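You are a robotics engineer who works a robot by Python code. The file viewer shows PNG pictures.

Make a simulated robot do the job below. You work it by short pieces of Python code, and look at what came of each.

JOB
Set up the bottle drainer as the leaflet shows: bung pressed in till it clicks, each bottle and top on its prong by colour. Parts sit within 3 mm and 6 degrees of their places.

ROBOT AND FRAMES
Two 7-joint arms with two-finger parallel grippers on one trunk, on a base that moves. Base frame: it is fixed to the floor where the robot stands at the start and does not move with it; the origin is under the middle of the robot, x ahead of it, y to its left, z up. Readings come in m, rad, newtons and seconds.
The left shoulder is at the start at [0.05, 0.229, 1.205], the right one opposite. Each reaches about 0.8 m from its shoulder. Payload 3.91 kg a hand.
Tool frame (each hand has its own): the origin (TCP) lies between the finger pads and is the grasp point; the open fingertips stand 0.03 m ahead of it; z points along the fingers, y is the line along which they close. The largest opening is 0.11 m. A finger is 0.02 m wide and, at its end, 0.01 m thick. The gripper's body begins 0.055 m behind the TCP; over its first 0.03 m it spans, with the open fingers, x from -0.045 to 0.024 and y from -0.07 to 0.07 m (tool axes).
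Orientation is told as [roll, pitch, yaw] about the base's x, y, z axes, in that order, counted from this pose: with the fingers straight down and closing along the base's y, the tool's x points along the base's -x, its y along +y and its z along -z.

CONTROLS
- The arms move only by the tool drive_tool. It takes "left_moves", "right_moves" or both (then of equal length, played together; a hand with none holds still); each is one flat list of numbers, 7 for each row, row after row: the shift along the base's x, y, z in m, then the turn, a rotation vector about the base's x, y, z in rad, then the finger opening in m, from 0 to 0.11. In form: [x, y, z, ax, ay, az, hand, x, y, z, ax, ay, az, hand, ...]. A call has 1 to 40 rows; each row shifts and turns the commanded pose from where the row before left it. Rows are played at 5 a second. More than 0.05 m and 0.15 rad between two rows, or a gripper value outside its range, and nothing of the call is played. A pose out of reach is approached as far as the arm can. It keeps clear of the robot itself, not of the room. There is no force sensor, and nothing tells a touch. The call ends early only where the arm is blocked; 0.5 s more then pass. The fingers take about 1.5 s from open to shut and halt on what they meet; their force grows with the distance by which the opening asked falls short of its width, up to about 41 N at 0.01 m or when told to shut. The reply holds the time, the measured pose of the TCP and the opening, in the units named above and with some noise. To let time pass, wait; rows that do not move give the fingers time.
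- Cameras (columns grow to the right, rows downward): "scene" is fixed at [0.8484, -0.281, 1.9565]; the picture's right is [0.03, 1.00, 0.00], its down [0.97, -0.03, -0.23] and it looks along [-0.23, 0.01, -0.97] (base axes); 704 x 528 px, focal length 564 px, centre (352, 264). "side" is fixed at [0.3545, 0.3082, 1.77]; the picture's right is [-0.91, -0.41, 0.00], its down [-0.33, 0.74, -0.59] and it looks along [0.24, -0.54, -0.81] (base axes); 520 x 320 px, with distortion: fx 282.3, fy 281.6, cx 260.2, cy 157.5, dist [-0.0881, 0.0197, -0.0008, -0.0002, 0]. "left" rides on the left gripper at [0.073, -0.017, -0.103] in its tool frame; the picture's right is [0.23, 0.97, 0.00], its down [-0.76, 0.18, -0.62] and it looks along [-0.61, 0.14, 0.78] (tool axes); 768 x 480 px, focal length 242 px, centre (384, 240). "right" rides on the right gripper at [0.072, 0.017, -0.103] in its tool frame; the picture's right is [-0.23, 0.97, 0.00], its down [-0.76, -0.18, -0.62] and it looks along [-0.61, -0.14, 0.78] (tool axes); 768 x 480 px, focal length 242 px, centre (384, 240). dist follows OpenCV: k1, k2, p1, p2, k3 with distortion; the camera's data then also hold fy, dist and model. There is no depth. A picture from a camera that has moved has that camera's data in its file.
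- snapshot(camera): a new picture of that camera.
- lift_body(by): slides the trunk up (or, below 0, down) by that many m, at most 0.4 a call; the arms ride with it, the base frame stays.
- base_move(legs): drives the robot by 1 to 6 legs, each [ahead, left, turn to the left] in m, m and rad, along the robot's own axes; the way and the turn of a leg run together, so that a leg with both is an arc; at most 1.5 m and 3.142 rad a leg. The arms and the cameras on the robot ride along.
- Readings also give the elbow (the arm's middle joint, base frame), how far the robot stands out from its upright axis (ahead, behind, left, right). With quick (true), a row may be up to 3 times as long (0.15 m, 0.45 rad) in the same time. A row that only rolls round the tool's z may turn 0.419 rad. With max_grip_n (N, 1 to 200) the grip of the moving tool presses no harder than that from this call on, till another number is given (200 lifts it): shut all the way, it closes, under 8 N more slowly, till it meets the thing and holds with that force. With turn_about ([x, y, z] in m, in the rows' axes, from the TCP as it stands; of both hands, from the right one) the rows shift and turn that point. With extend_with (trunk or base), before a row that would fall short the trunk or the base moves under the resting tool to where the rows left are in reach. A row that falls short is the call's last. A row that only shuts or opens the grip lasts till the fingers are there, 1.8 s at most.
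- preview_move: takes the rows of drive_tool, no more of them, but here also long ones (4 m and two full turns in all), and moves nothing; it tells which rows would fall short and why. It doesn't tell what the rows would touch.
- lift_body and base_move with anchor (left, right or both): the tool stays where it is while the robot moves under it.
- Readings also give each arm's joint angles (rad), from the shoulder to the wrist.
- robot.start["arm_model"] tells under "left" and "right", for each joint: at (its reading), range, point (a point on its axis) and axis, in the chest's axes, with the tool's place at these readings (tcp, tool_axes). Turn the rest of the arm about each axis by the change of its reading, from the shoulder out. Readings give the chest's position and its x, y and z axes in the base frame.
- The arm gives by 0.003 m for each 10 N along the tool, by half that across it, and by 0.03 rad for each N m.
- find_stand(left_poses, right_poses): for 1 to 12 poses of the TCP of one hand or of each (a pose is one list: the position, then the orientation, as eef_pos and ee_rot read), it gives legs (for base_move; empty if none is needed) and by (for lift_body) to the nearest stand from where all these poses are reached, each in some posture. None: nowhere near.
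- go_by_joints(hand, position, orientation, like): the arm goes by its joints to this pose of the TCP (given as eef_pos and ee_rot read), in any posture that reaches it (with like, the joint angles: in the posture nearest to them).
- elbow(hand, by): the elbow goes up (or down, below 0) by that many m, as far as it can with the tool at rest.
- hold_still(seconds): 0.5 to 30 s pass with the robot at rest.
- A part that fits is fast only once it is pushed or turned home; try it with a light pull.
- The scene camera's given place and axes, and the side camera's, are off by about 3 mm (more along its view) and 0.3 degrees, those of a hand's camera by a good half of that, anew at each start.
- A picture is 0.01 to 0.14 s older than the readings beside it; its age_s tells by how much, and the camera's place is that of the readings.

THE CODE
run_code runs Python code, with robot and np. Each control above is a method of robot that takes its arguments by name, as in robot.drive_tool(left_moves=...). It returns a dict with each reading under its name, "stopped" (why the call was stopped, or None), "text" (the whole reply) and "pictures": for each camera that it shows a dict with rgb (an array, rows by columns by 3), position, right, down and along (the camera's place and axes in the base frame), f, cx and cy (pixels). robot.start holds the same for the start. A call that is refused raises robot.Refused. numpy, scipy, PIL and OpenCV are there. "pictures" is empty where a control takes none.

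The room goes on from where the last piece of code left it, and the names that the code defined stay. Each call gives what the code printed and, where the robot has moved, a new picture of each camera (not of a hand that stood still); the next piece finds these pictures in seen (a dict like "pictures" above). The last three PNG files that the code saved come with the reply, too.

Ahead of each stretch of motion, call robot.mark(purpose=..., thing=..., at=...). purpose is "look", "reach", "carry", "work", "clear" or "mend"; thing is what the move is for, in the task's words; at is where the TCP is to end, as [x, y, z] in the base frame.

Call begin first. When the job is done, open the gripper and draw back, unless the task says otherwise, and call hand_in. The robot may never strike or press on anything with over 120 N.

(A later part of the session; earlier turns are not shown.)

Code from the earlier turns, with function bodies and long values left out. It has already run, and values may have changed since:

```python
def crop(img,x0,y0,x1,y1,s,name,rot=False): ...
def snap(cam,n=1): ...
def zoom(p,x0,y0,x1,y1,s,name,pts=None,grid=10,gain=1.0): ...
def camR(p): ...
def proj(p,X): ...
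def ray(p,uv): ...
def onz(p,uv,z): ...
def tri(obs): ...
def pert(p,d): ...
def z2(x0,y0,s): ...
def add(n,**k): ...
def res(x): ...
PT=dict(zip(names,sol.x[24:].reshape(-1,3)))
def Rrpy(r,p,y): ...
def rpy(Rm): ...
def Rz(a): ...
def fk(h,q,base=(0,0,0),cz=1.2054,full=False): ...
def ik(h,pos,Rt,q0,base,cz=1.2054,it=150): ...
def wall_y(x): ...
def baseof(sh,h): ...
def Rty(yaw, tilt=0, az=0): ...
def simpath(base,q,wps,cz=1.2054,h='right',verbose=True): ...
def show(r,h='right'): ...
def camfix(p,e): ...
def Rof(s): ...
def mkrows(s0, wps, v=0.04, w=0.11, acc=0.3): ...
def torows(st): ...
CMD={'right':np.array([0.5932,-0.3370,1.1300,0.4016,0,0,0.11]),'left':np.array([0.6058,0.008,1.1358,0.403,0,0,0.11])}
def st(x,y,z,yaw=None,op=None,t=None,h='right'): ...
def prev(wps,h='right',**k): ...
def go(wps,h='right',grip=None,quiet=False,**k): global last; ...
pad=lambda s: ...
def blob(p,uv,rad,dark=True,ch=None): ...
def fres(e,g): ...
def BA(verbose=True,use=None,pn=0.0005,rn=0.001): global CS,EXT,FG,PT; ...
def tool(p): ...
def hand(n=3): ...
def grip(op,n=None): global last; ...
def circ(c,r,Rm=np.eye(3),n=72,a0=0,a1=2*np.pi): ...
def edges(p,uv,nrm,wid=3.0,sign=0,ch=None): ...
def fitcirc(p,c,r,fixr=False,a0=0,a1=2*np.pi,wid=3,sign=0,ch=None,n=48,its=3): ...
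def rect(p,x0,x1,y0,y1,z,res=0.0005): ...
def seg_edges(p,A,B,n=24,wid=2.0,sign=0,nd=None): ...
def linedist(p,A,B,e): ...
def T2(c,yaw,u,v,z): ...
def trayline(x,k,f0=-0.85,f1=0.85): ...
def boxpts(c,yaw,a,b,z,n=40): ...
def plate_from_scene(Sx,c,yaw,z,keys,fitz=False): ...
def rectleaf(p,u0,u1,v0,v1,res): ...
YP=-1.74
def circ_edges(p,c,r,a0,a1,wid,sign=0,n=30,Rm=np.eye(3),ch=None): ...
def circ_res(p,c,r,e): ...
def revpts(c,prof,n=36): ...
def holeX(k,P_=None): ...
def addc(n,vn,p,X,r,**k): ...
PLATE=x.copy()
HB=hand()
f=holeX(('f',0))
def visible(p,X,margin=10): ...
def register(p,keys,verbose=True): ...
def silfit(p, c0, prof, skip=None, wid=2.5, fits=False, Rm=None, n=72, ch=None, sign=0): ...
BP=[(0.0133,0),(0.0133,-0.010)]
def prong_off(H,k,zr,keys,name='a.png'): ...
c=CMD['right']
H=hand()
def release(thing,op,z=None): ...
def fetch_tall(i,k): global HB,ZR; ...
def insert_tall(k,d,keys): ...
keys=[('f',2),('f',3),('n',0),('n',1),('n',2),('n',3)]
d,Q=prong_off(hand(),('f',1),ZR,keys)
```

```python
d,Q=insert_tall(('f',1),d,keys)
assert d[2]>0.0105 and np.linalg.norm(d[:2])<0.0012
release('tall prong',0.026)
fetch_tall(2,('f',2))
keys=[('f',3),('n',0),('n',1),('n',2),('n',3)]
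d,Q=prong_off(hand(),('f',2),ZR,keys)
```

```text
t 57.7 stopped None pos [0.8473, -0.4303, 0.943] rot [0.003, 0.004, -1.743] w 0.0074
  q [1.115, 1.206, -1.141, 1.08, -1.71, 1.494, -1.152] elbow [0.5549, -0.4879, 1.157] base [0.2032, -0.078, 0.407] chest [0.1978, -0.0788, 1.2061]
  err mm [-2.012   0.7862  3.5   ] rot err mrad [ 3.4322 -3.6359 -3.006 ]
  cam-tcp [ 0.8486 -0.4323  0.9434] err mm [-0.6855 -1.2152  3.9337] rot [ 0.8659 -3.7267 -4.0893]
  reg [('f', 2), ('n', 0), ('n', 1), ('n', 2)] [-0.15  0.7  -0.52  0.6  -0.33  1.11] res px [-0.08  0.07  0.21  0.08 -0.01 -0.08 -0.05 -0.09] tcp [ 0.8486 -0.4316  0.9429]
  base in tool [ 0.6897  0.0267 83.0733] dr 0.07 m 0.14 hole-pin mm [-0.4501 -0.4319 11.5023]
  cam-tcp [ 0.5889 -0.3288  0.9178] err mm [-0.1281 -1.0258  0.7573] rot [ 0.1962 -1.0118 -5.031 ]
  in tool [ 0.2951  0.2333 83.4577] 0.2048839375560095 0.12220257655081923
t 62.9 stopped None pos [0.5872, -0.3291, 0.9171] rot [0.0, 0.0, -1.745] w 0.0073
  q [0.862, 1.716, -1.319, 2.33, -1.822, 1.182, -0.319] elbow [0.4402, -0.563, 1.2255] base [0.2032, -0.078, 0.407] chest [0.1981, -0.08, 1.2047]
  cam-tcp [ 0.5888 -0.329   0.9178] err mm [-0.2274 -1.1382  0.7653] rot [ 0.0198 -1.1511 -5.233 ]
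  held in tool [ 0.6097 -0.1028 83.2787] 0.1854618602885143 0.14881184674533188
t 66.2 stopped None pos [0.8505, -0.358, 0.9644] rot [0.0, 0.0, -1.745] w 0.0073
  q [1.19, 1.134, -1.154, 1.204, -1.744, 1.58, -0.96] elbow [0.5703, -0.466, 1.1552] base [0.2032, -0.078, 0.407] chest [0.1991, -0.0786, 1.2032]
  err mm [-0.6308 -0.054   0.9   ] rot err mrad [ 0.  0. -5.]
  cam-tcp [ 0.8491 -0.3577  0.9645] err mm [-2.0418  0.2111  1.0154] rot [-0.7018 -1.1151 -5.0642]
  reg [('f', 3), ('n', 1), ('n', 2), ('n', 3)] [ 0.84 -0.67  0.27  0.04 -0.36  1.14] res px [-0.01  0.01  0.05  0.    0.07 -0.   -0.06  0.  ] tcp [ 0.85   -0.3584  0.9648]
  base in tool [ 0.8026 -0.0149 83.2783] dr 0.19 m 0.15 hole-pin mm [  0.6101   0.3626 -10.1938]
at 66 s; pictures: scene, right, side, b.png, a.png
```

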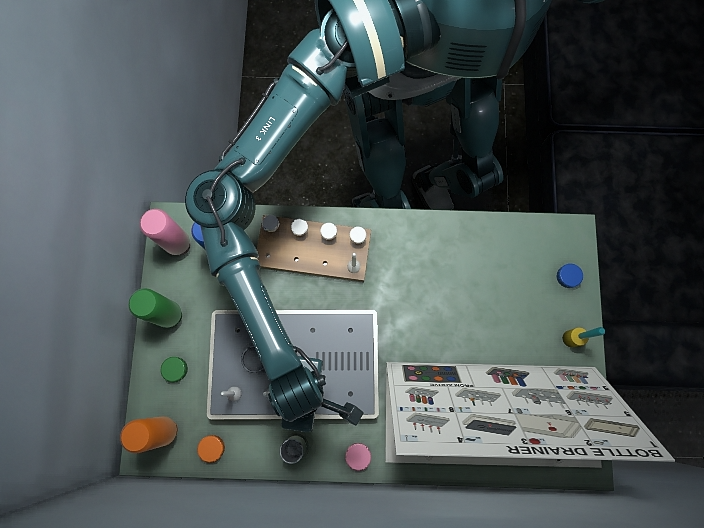

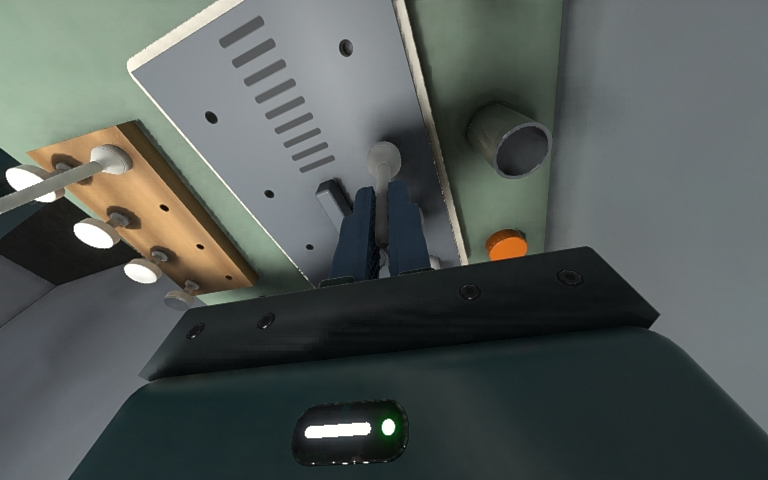

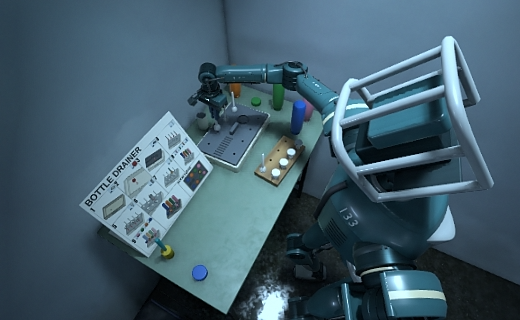

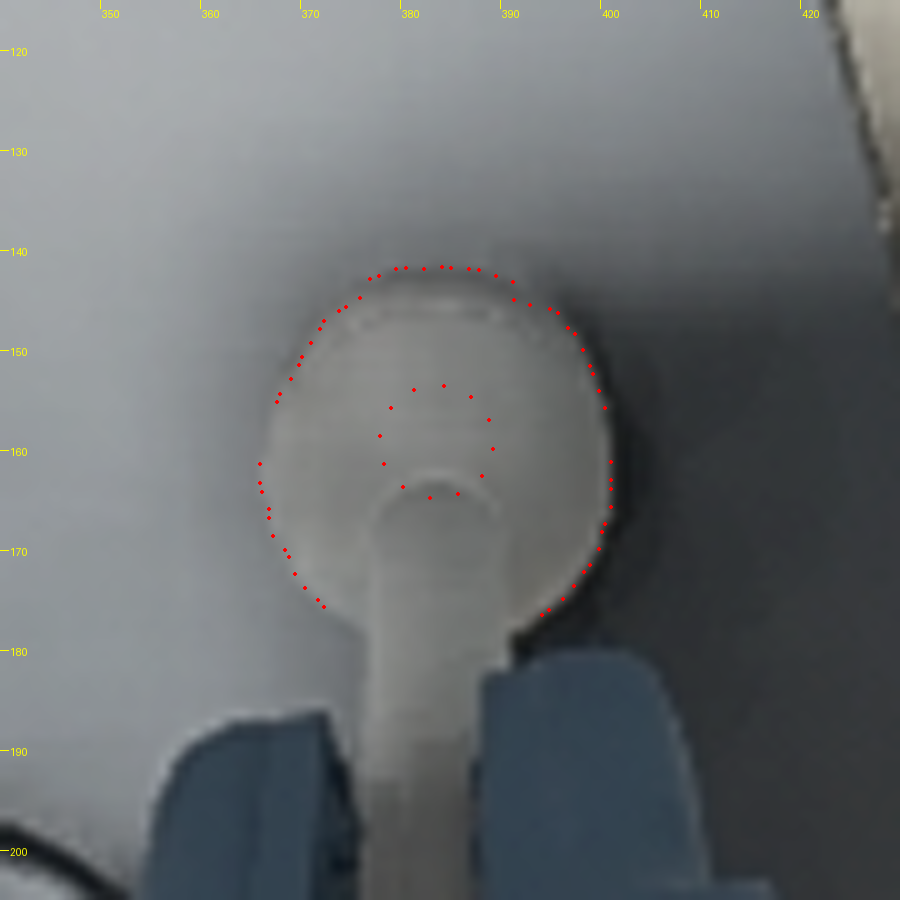

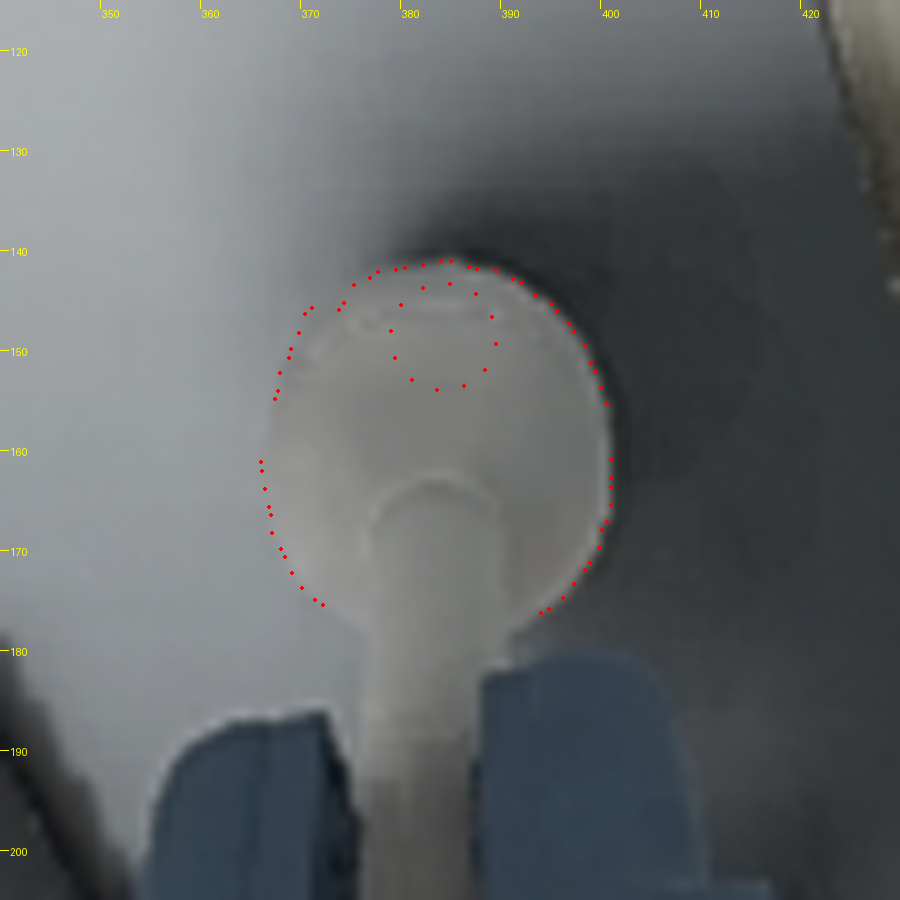

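```python
d,Q=insert_tall(('f',2),d*0.8,keys)
assert d[2]>0.0105 and np.linalg.norm(d[:2])<0.0012
release('tall prong',0.026)
def fetch_tall(i,k,y2):
    global HB,ZR
    t=PT['t%d'%i]; c=CMD['right'].copy()
    robot.mark(purpose='reach',thing='tall prong',at=[t[0],t[1],0.917])
    go([(st(c[0],c[1],1.012),0.02,0.8),(st(t[0],t[1],0.995,op=0.026),0.025,1),(st(t[0]+0.0003,t[1]+0.0003,0.917,op=0.026),0,0.6)],quiet=True)
    HA_=hand()
    cb,dr,m,e=silfit(HA_,[t[0],t[1],0.8343],BP,skip=lambda t:55<t<125,fits=True); tl=HA_['tR'].T@(cb-HA_['tp']); print('  in tool',tl*1000,dr*1000,m)
    assert abs(tl[0])<0.004 and abs(tl[1])<0.002 and m<0.4
    ZR=0.5*(HA_['tp'][2]+0.9174)-0.8343
    grip(0.0); HB=hand()
    cb,dr,m,e=silfit(HB,HB['tp']+HB['tR']@[0,0,ZR],BP,skip=lambda t:55<t<125,fits=True); tl=HB['tR'].T@(cb-HB['tp']); print('  held in tool',tl*1000,dr*1000,m)
    f=holeX(k); off=Rrpy(0,0,y2)@[tl[0]*1.1,tl[1],0]; g=f-off+[0.0005,0.0003,0]
    robot.mark(purpose='carry',thing='tall prong',at=[g[0],g[1],0.943]); c=CMD['right'].copy()
    go([(st(c[0],c[1],0.94),0.003,0.3),(st(c[0],c[1],1.005),0.03,0.8),(st(g[0],g[1],1.005,y2),0.025,1),(st(g[0],g[1],0.9635,y2),0,0.5)])
fetch_tall(3,('f',3),-1.4)
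keys=[('n',0),('n',1),('n',2),('n',3)]
H=hand(); d,Q=prong_off(H,('f',3),ZR,keys)
```

```text
t 67.8 stopped None pos [0.8506, -0.3574, 0.943] rot [0.0, 0.0, -1.745] w 0.0073
  q [1.15, 1.119, -1.162, 1.18, -1.747, 1.527, -0.967] elbow [0.5683, -0.4643, 1.1461] base [0.2032, -0.078, 0.407] chest [0.1987, -0.0785, 1.2033]
  err mm [-1.0188  0.2559  3.5   ] rot err mrad [ 0.  0. -5.]
  cam-tcp [ 0.8511 -0.3575  0.9436] err mm [-0.4738  0.1395  4.0876] rot [-0.1531 -0.7883 -3.7442]
  reg [('f', 3), ('n', 1), ('n', 2), ('n', 3)] [-0.13 -0.23 -1.27 -0.05 -0.51  0.18] res px [-0.05  0.05  0.07  0.04  0.02 -0.05 -0.01 -0.07] tcp [ 0.8511 -0.3578  0.9423]
  base in tool [ 0.027   0.0432 83.2787] dr -0.19 m 0.28 hole-pin mm [-0.3141  0.4879 12.2705]
  cam-tcp [ 0.5986 -0.2694  0.9175] err mm [-0.4404 -1.0771  0.5251] rot [-2.2077 -0.8768 -3.81  ]
  in tool [ 0.5965  0.1672 83.2243] 0.15795655880828469 0.09554007432734579
t 73.1 stopped None pos [0.5977, -0.269, 0.9179] rot [0.0, -0.001, -1.743] w 0.0071
  q [0.89, 1.492, -1.253, 2.32, -1.861, 1.346, -0.143] elbow [0.4895, -0.5371, 1.1811] base [0.2032, -0.078, 0.407] chest [0.1991, -0.0787, 1.2032]
  cam-tcp [ 0.5986 -0.2694  0.9174] err mm [-0.4509 -1.0689  0.4227] rot [-2.1686 -0.8688 -3.9524]
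  held in tool [ 0.5902 -0.0663 83.1613] 0.15570437934537104 0.09976085315184946
t 76.3 stopped None pos [0.8536, -0.2835, 0.9651] rot [0.0, 0.003, -1.4] w 0.0071
  q [1.173, 0.99, -1.098, 1.225, -1.815, 1.621, -1.162] elbow [0.5916, -0.4294, 1.1436] base [0.2032, -0.078, 0.407] chest [0.1979, -0.0786, 1.2058]
  err mm [-0.2486  0.2598  1.6   ] rot err mrad [2.9563 0.5099 0.    ]
  cam-tcp [ 0.854  -0.2844  0.9644] err mm [ 0.1454 -0.6087  0.9346] rot [ 3.5799 -0.3914 -0.4293]
  reg [('n', 2), ('n', 3)] [-0.4   0.09 -0.42  0.39  0.06  0.06] res px [ 0.02 -0.06 -0.02  0.04] tcp [ 0.8536 -0.2842  0.964 ]
  base in tool [ 0.7552  0.2954 83.1658] dr -0.03 m 0.12 hole-pin mm [-0.6079 -0.473  -9.5271]
at 76 s; pictures: scene, right, side, b.png, a.png
```

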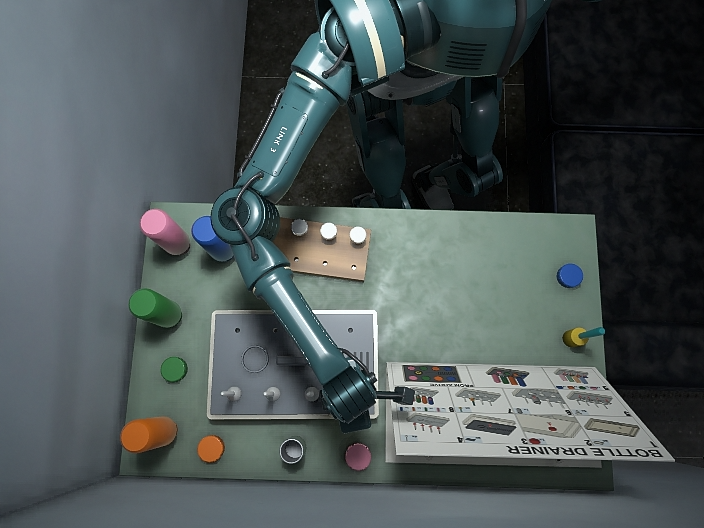

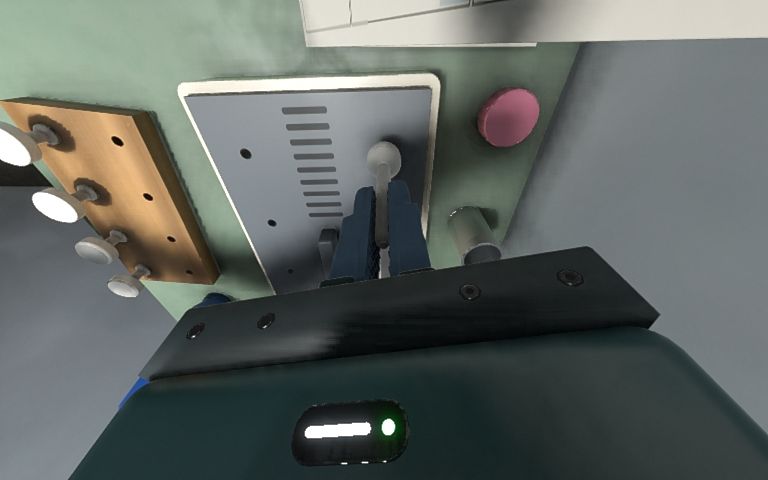

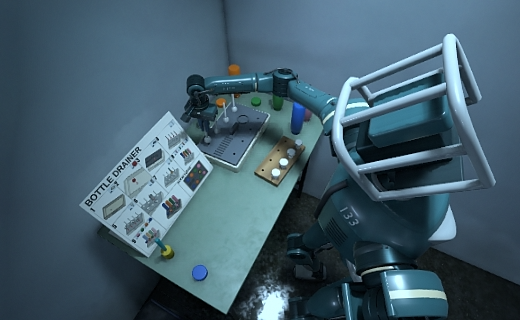

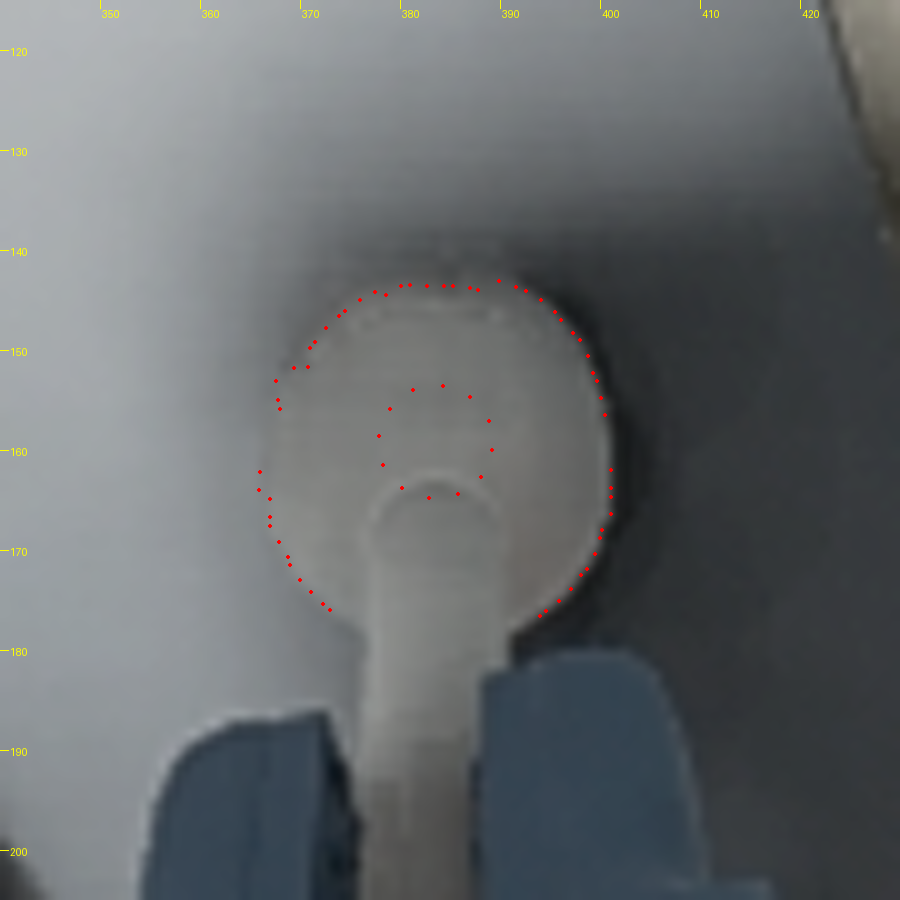

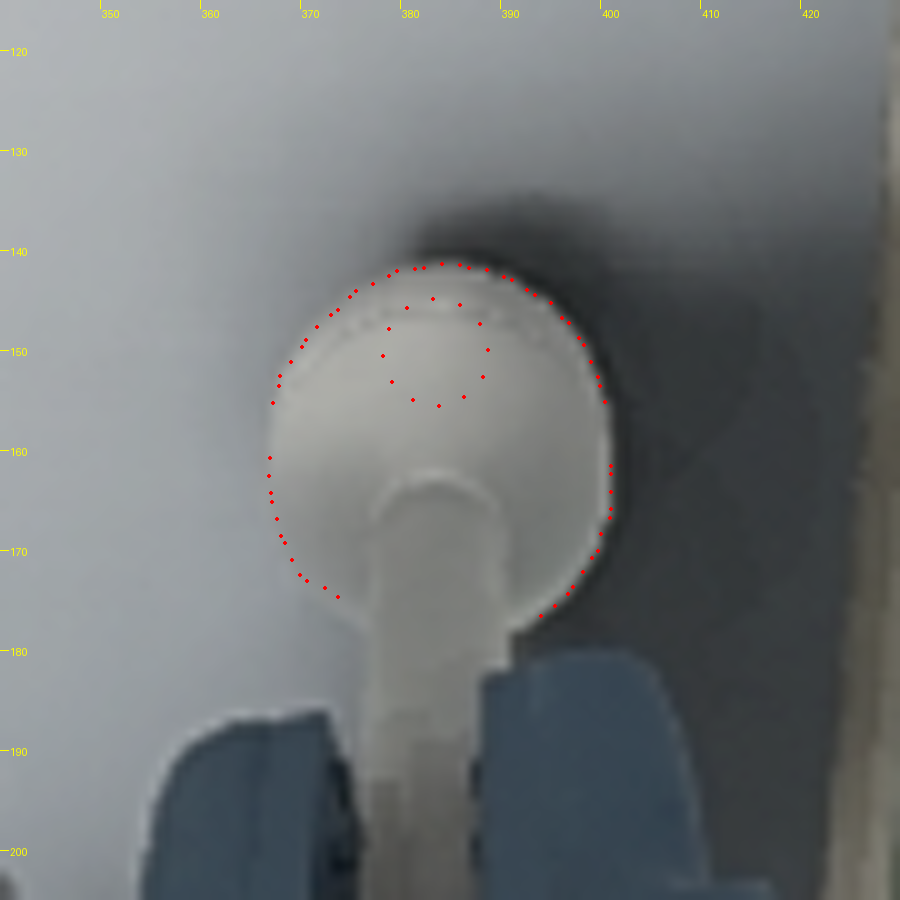

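```python
def pl(u,v): return T2(PLATE[:2],PLATE[2],u,v,PLATE[3])
def edgechk(Q,A,B,j):
    e,_=seg_edges(Q,pl(*A),pl(*B),wid=1.5); q=(onz(Q,e,PLATE[3])-np.r_[PLATE[:2],0])@Rz(PLATE[2]); print('  edge',A,B,np.round((np.percentile(q[:,j],[25,50,75])-A[j])*1000,2))
edgechk(Q,(0.0984,0.06),(0.0984,0.15),0); edgechk(Q,(-0.0925,0.0),(-0.0925,0.15),0); edgechk(Q,(0.03,0.1556),(0.09,0.1556),1); edgechk(Q,(-0.09,0.1556),(-0.03,0.1556),1)
zoom(Q,170,60,450,240,5,'a.png',pts=proj(Q,boxpts(pl(0.00295,0)[:2],PLATE[2],0.09545,0.1556,PLATE[3])))
```

```text
edge (0.0984, 0.06) (0.0984, 0.15) [0.57 0.62 0.78]
  edge (-0.0925, 0.0) (-0.0925, 0.15) [-0.15  0.    0.06]
  edge (0.03, 0.1556) (0.09, 0.1556) [-0.26 -0.22 -0.11]
  edge (-0.09, 0.1556) (-0.03, 0.1556) [-0.21 -0.15 -0.05]
at 76 s; pictures: a.png
```

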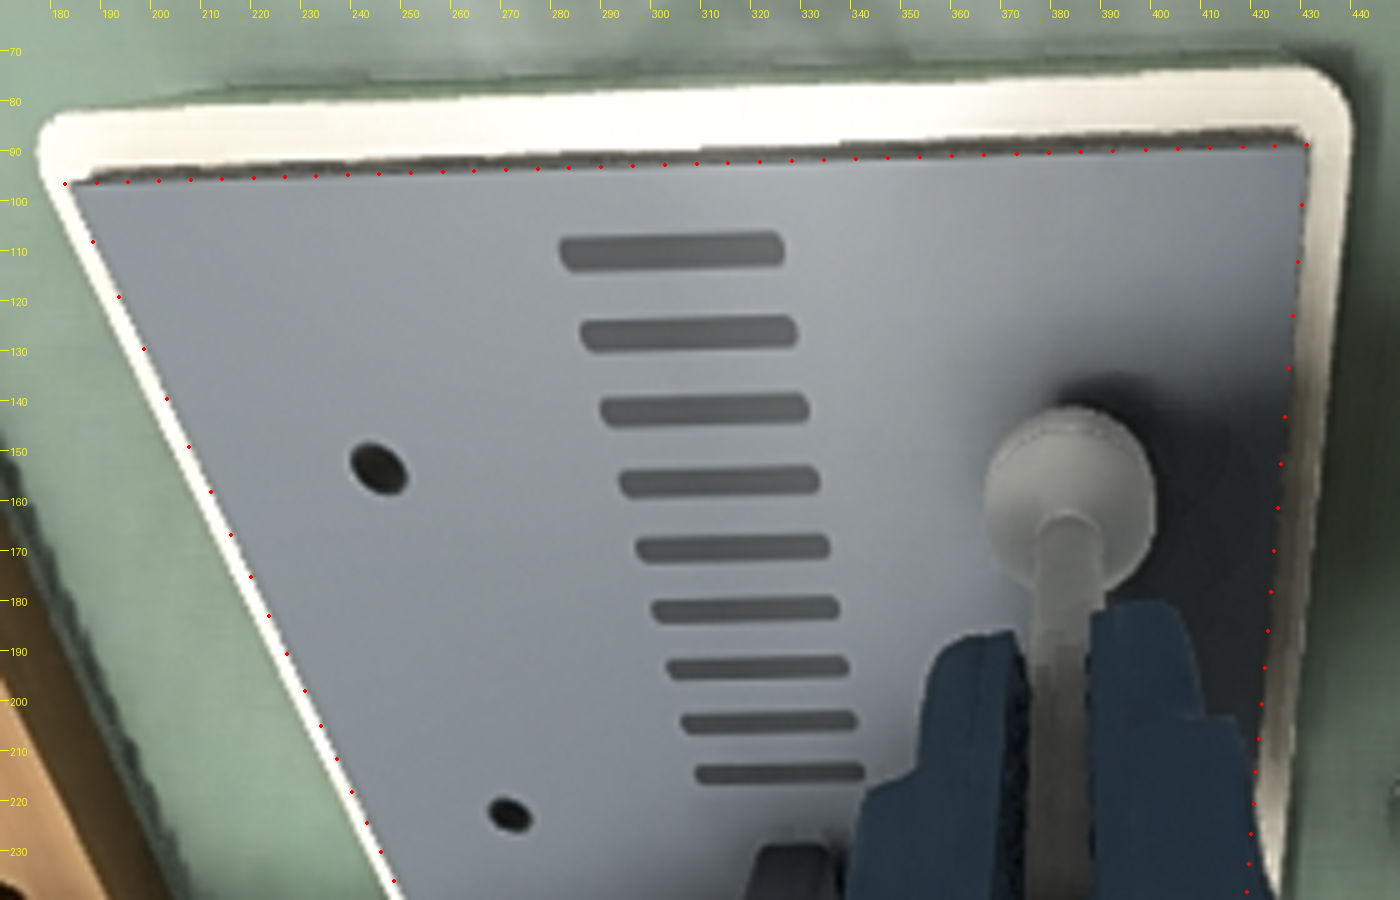

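```python
d,Q=insert_tall(('f',3),np.array([-0.0003,-0.0006]),keys)
assert d[2]>0.0105 and np.linalg.norm(d[:2])<0.0015
c=CMD['right'].copy(); W=[(st(c[0],c[1],1.012),0,1)]
for i in range(4):
    m=PT['m%d'%i]; n_=holeX(('n',i))
    W+=[(st(m[0]+0.03,m[1],0.93,YP),0,1),(st(m[0],m[1],0.905,YP),0,1),(st(m[0],m[1],0.873,YP),0,1),(st(m[0],m[1],0.903,YP),0,1),(st(n_[0],n_[1],0.935,YP),0,1),(st(n_[0],n_[1],0.897,YP),0,1),(st(n_[0],n_[1],0.93,YP),0,1)]
def prevlong(W):
    rows=torows(np.array([CMD['right']]+[a[0] for a in W])); print(robot.preview_move(right_moves=rows.ravel().tolist())['text'])
prevlong(W)
```

```text
t 77.8 stopped None pos [0.8524, -0.2851, 0.9416] rot [0.002, 0.001, -1.402] w 0.0071
  q [1.134, 0.984, -1.107, 1.21, -1.822, 1.571, -1.168] elbow [0.5903, -0.4307, 1.1369] base [0.2032, -0.078, 0.407] chest [0.1974, -0.0783, 1.206]
  err mm [-1.1486 -0.7402  2.1   ] rot err mrad [ 1.3236 -1.8023 -2.001 ]
  cam-tcp [ 0.8527 -0.2841  0.942 ] err mm [-0.8913  0.2623  2.4816] rot [ 4.2206 -1.7138 -1.4335]
  reg [('n', 2), ('n', 3)] [ 0.34 -0.81  0.58 -0.44  0.02  0.54] res px [ 0.04  0.02 -0.02 -0.  ] tcp [ 0.853  -0.285   0.9426]
  base in tool [ 0.6389  0.0024 83.1648] dr 0.09 m 0.12 hole-pin mm [ 0.0807  0.4324 11.8694]
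every row is in reach
at 78 s; pictures: scene, right, side, b.png
```

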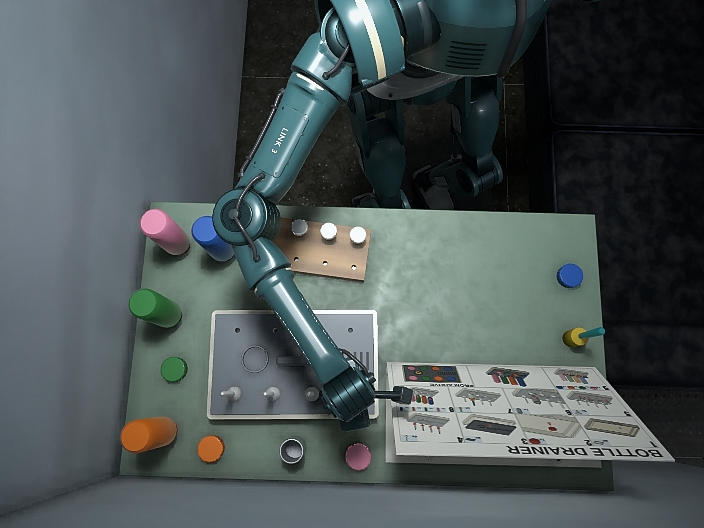

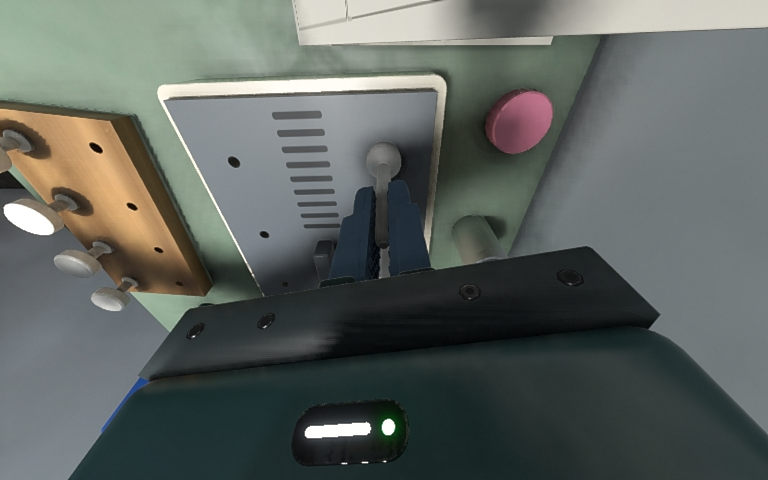

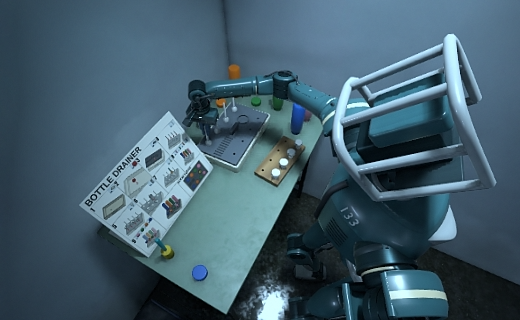

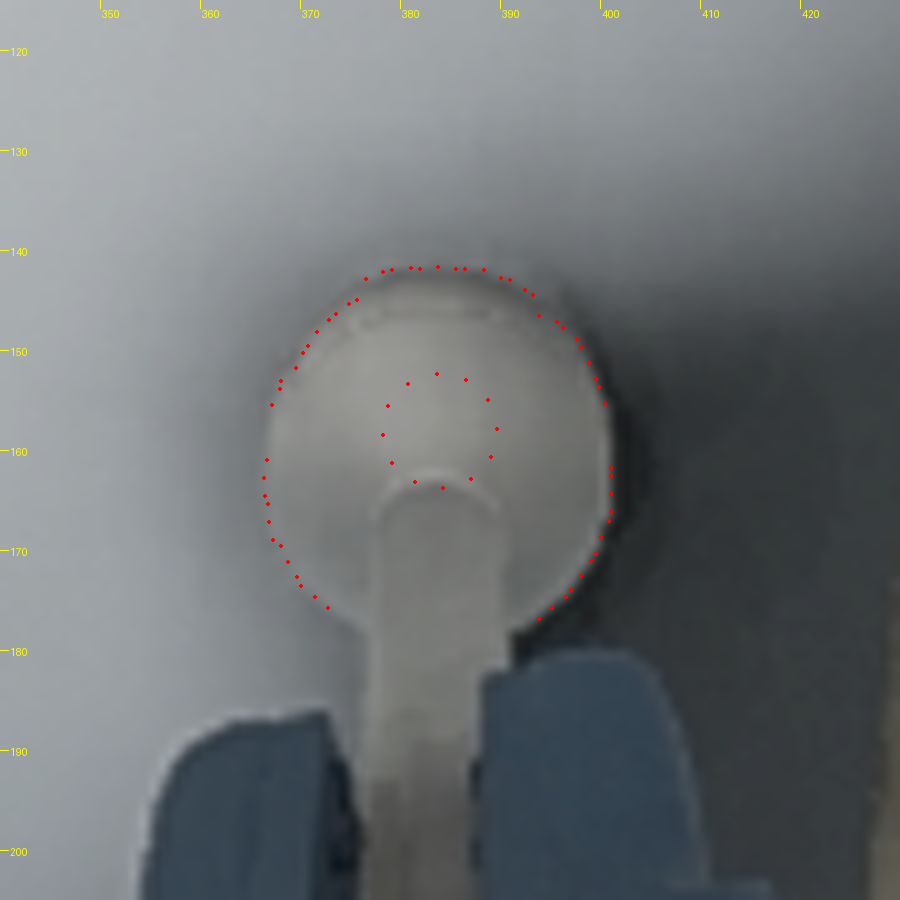

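```python
release('tall prong',0.026)
m=PT['m0']; c=CMD['right'].copy()
robot.mark(purpose='reach',thing='short prong',at=[m[0],m[1],0.873])
go([(st(c[0],c[1],1.015),0.02,0.8),(st(0.76,-0.32,1.005,-1.5,op=0.035),0.05,1),(st(m[0]+0.0004,m[1]+0.0005,0.935,YP,op=0.05),0.025,1),(st(m[0]+0.0004,m[1]+0.0005,0.873,YP,op=0.05),0,0.5)])
HM=hand()
MP=[(0.0166,0),(0.0166,-0.008)]
c_,r_,m_,e=fitcirc(HM,m,0.0166,wid=3); print(c_,r_,m_,HM['tR'].T@(c_-HM['tp']))
zoom(HM,320,150,450,270,8,'a.png',pts=e,gain=1.2)
S8=camfix(snap('scene',6),EXT['S']); zoom(S8,195,295,395,435,7,'b.png',pts=proj(S8,[holeX(('f',i))+[0,0,0.109] for i in range(4)]+[holeX(('n',i)) for i in range(4)]))
```

```text
t 83.1 stopped None pos [0.5085, -0.4358, 0.873] rot [-0.003, 0.0, -1.739] w 0.0502
  q [0.888, 2.047, -1.77, 2.323, -1.96, 0.785, -0.593] elbow [0.3546, -0.5718, 1.2826] base [0.2032, -0.078, 0.407] chest [0.1986, -0.0797, 1.2055]
  err mm [-1.4702 -0.4365  0.    ] rot err mrad [0.5037 2.9574 1.    ]
  cam-tcp [ 0.51   -0.435   0.8735] err mm [0.0412 0.337  0.5453] rot [-1.7943  0.7911  1.1008]
[ 0.5105 -0.4358  0.859 ] 0.01695655313044677 0.18608658999707053 [-0.0006  0.0006  0.0145]
at 83 s; pictures: scene, right, side, a.png, b.png
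```

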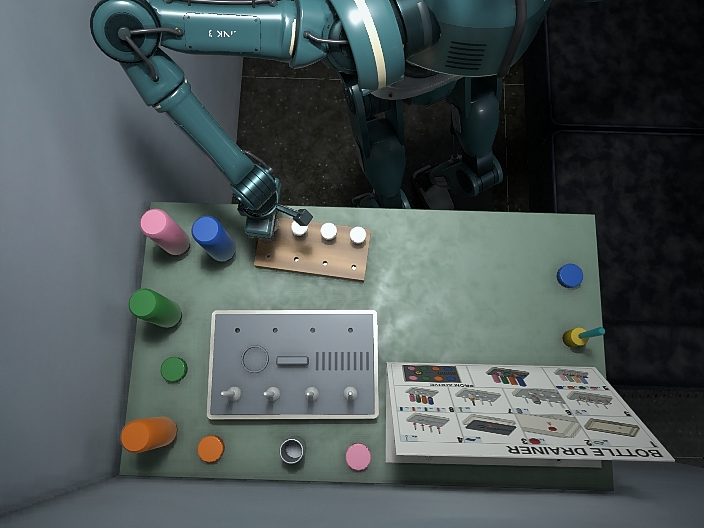

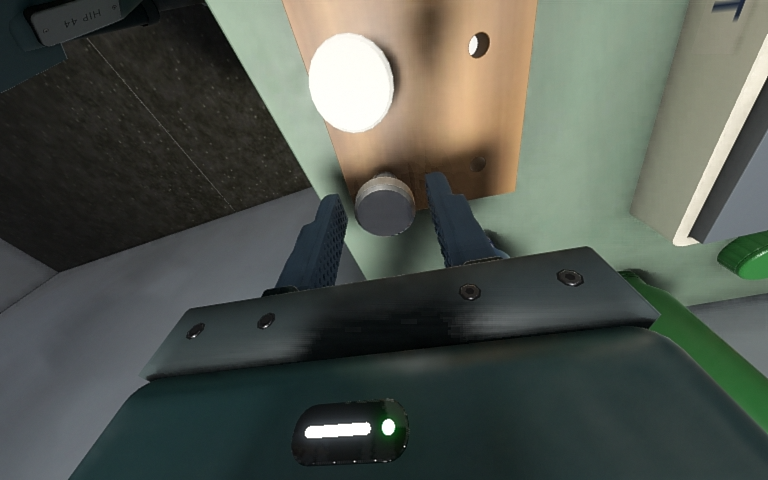

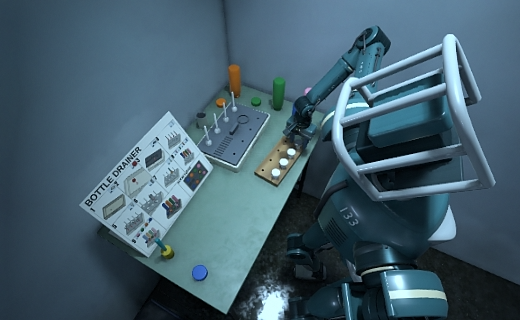

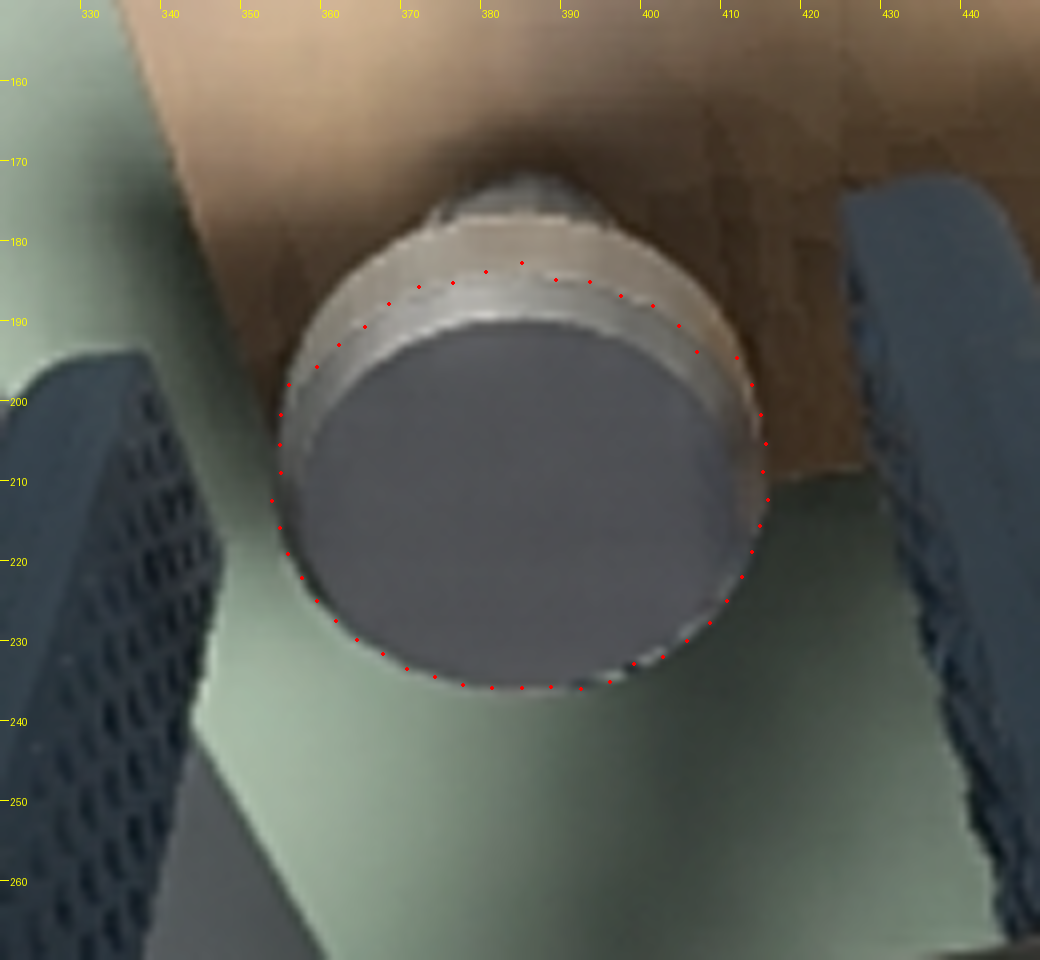

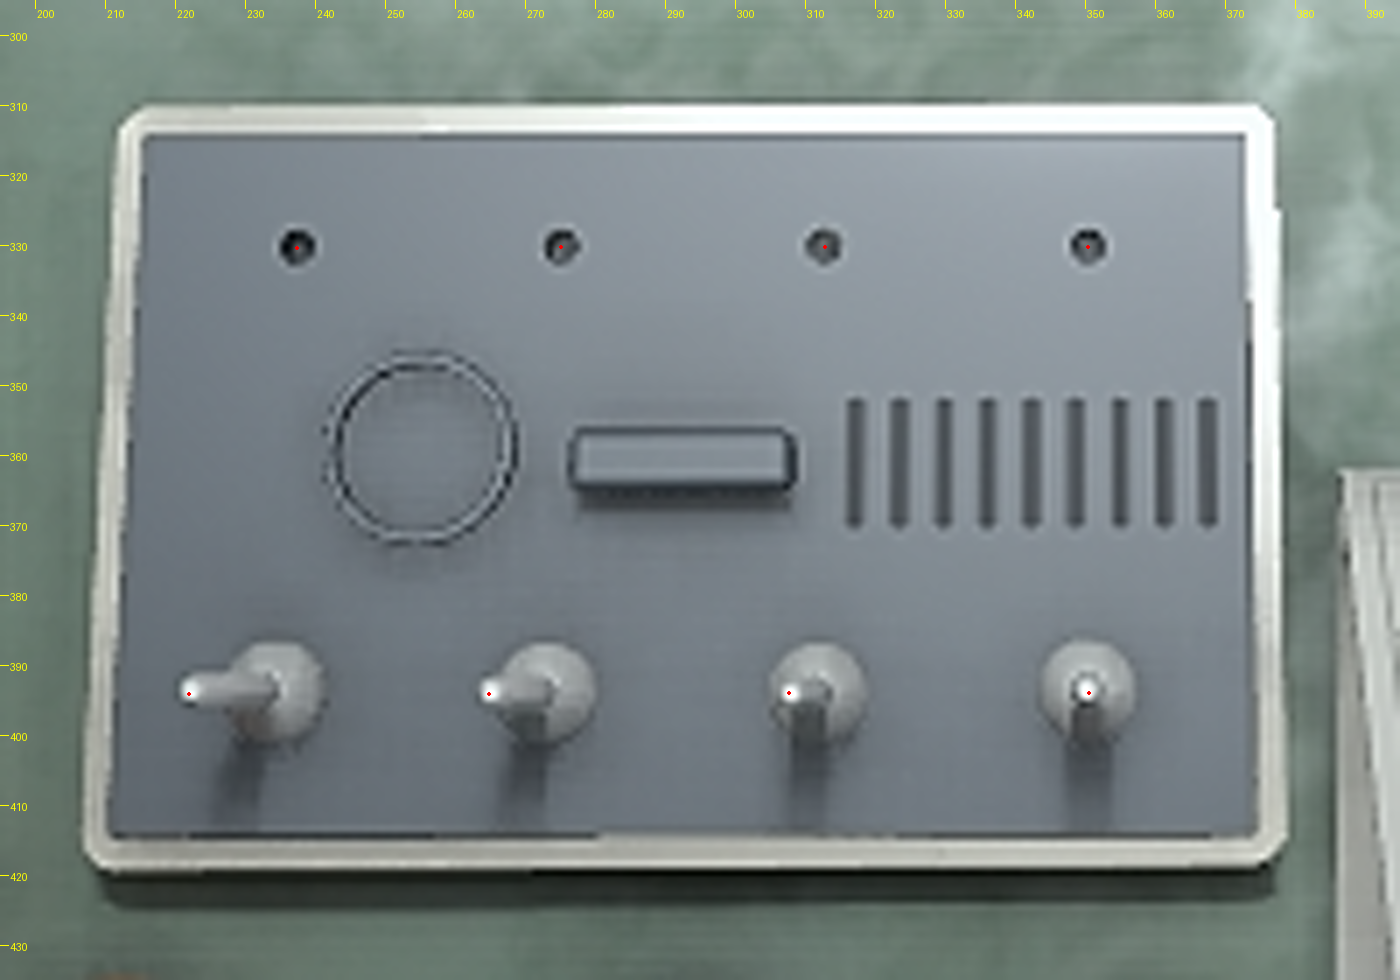

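```python
rd=np.array([PT['m3'][0]-PT['m0'][0],PT['m3'][1]-PT['m0'][1],0]); print(np.linalg.norm(rd)/3); rd/=np.linalg.norm(rd)
RH=[]
for i in range(4):
    X=np.array([0.5683,-0.4458,0.8242])+rd*0.06*i; c_,r_,m_,_=fitcirc(S8,X,0.0046,sign=1,wid=1.6); c2,r2_,m2,_=fitcirc(Q,X,0.0046,sign=1,wid=2.5); print(i,(c_-X)*1000,r_,(c2-X)*1000,r2_,m2); RH.append(X)
A=HM
for i in (0,1):
    c_,r_,m_,e=fitcirc(A,RH[i],0.0046,sign=1,wid=4); print('hole',i,(c_-RH[i])*1000,r_,m_)
for z in (0.857,0.859,0.861):
    c1,r1_,m1,e1=fitcirc(A,np.r_[PT['m1'][:2],z],0.0168,wid=3,sign=-1); c0,r0_,m0_,e0=fitcirc(A,np.r_[PT['m0'][:2],z],0.0168,wid=2,a0=np.pi*0.9,a1=2*np.pi)
    c2,r2_,m2,e2=fitcirc(A,np.r_[PT['m0'][:2]+[0.0007,0],z+0.002],0.015,wid=2.2,sign=1)
    print(z,'m1',(c1-PT['m1'])[:2]*1000,r1_,'m0 rim',(c0-PT['m0'])[:2]*1000,r0_,m0_,'flat',(c2-PT['m0'])[:2]*1000,r2_,m2)
zoom(A,290,20,510,250,5,'a.png',pts=np.r_[e0,e1,e2,proj(A,circ(np.r_[c0[:2],0.824],0.009,n=20))],gain=1.2)
```

```text
0.05997597468147516
0 [2.5317 1.4981 0.    ] 0.0029881275937769457 [-0.1532 -0.5884  0.    ] 0.004422855641294243 0.24000180581337144
1 [1.4823 0.4614 0.    ] 0.0058836816008204324 [-0.0957 -0.431   0.    ] 0.004419535902251508 0.1250160915685426
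2 [ 0.5259 -0.0171  0.    ] 0.004893607122659973 [ 0.0796 -0.5031  0.    ] 0.004502683919171262 0.09636969867179469
3 [ 2.4814 -0.0415  0.    ] 0.006699776375020771 [ 0.1855 -0.4294  0.    ] 0.004566693856733745 0.11606037492151469
hole 0 [ 1.7434 -0.8347  0.    ] 0.004114838280860259 0.24184855107501269
hole 1 [0.9211 0.1396 0.    ] 0.005091742555081054 0.1465631508708407
0.857 m1 [0.5435 0.2179] 0.017161535667201945 m0 rim [ 0.5008 -0.8122] 0.017374599963549703 0.1573954981520763 flat [ 0.131 -1.334] 0.015301138790679776 0.1408330375950685
0.859 m1 [0.8478 0.3429] 0.016865213305441173 m0 rim [0.9744 0.3451] 0.017071745777000543 0.14799250148430157 flat [ 0.6223 -0.144 ] 0.015035676320923345 0.13454889008310267
0.861 m1 [1.1539 0.4679] 0.016569151983416974 m0 rim [1.4608 1.5211] 0.016777487053637435 0.1420123440489685 flat [1.1002 1.0576] 0.014758929313234056 0.14654059814517717
at 83 s; pictures: a.png
```

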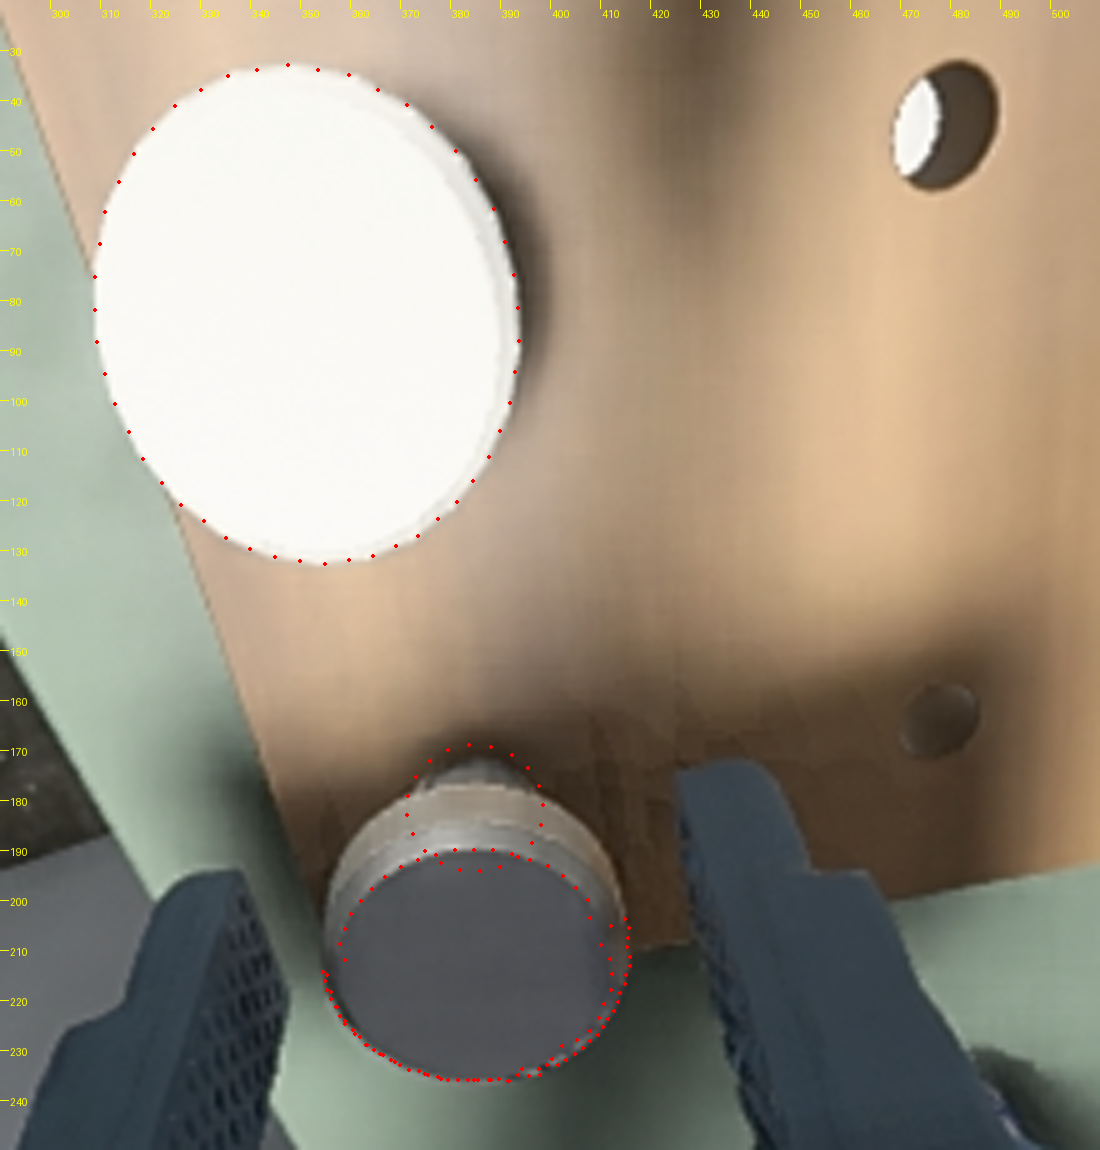

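```python
sk=lambda t:(t<20 or t>325 or 150<t<205)
for dzb in (-0.007,-0.008,-0.009):
    MP=[(0.0169,0),(0.0169,dzb)]
    cb,dr,m_,e=silfit(HM,[0.5106,-0.4356,0.859],MP,skip=sk,fits=True); print(dzb,cb,dr*1000,m_)
MP=[(0.0169,0),(0.0169,-0.008)]
cb,dr,m_,e=silfit(HM,[0.5106,-0.4356,0.859],MP,skip=sk); MCOR=HM['tR'].T@(np.array([0.5106,-0.4356,0.859])-cb); print(MCOR)
def mush_tool(Hh,zr):
    cb,dr,m_,e=silfit(Hh,Hh['tp']+Hh['tR']@[0,0,zr],MP,skip=sk,wid=3.5); tl=Hh['tR'].T@(cb-Hh['tp'])+MCOR
    cb2,dr,m2,_=silfit(Hh,cb,MP,skip=sk,fits=True)
    print('  disc in tool',tl*1000,'m %.2f dr %.2f'%(m_,dr*1000)); return tl,e
def mush_off(Hh,k,keys,name='a.png'):
    Q=register(Hh,keys); tl,e=mush_tool(Q,ZR)
    pin=Q['tp']+Q['tR']@(tl+AXM*0.047); d=holeX(k)-pin; print('  hole-pin mm',d*1000)
    zoom(Q,330,140,440,250,9,name,pts=np.r_[e,proj(Q,circ(holeX(k),0.0046,n=12))],gain=1.3)
    return d,Q
def carry_mush(i,y2=YP):
    global AXM,HB
    grip(0.0); HB=hand(); tl,e=mush_tool(HB,ZR)
    AXM=HM['tR'].T@[0,0,-1.]; AXM[1]=0
    f=holeX(('n',i)); g=f-Rrpy(0,0,y2)@[tl[0],tl[1],0]+[0.0003,0.0003,0]; c=CMD['right'].copy()
    robot.mark(purpose='carry',thing='short prong',at=[g[0],g[1],0.899])
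    go([(st(c[0],c[1],0.892),0.003,0.3),(st(c[0],c[1],0.925 if i==0 else 0.908),0.012,0.7),(st(c[0]+0.11,c[1]*0.7+g[1]*0.3,0.942),0.04,1),(st(g[0],g[1],0.942,y2),0.012,1),(st(g[0],g[1],0.9195,y2),0,0.5)])
ZR=0.0145
carry_mush(0)
keys=[('n',1),('n',2),('n',3)]
d,Q=mush_off(hand(),('n',0),keys)
edgechk(Q,(-0.0925,-0.15),(-0.0925,-0.03),0); edgechk(Q,(-0.02,-0.1556),(0.04,-0.1556),1)
```

```text
-0.007 [ 0.5106 -0.4353  0.859 ] 0.3529248182523587 0.15627264082915104
-0.008 [ 0.5105 -0.4355  0.859 ] 0.19015693367501033 0.13599185478559406
-0.009 [ 0.5104 -0.4357  0.859 ] 0.04764402960071216 0.15690532627513676
[-0.0002  0.0001  0.    ]
t 83.8 stopped None pos [0.5086, -0.4359, 0.8729] rot [-0.003, 0.0, -1.739] w 0.0323
  q [0.888, 2.046, -1.77, 2.323, -1.96, 0.785, -0.593] elbow [0.3546, -0.5718, 1.2826] base [0.2032, -0.078, 0.407] chest [0.1986, -0.0798, 1.2055]
  cam-tcp [ 0.5101 -0.4351  0.8735] err mm [0.1292 0.2295 0.4535] rot [-1.8933  0.8424  1.0036]
  disc in tool [-0.3775  0.2525 14.5006] m 0.26 dr 0.22
t 86.7 stopped None pos [0.7244, -0.501, 0.9205] rot [-0.003, 0.0, -1.739] w 0.0323
  q [0.915, 1.67, -1.288, 1.552, -1.499, 1.206, -1.122] elbow [0.4499, -0.5602, 1.2184] base [0.2032, -0.078, 0.407] chest [0.1989, -0.0793, 1.2049]
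  err mm [-0.4517 -0.4522  1.    ] rot err mrad [0.5037 2.9574 1.    ]
  cam-tcp [ 0.7249 -0.5011  0.9201] err mm [ 0.0801 -0.5752  0.578 ] rot [-2.3479  4.046  -0.9927]
  reg [('n', 1)] [ 0.04  0.66  0.02  0.25 -0.01 -0.04] res px [-0.   -0.01] tcp [ 0.725  -0.5004  0.9201]
  disc in tool [-0.3827  0.2021 14.5005] m 0.19 dr 0.40
  hole-pin mm [-0.1327 -0.3754 -9.2841]
  edge (-0.0925, -0.15) (-0.0925, -0.03) [-0.4  -0.32 -0.24]
  edge (-0.02, -0.1556) (0.04, -0.1556) [-0.01  0.07  0.14]
at 87 s; pictures: scene, right, side, a.png
```

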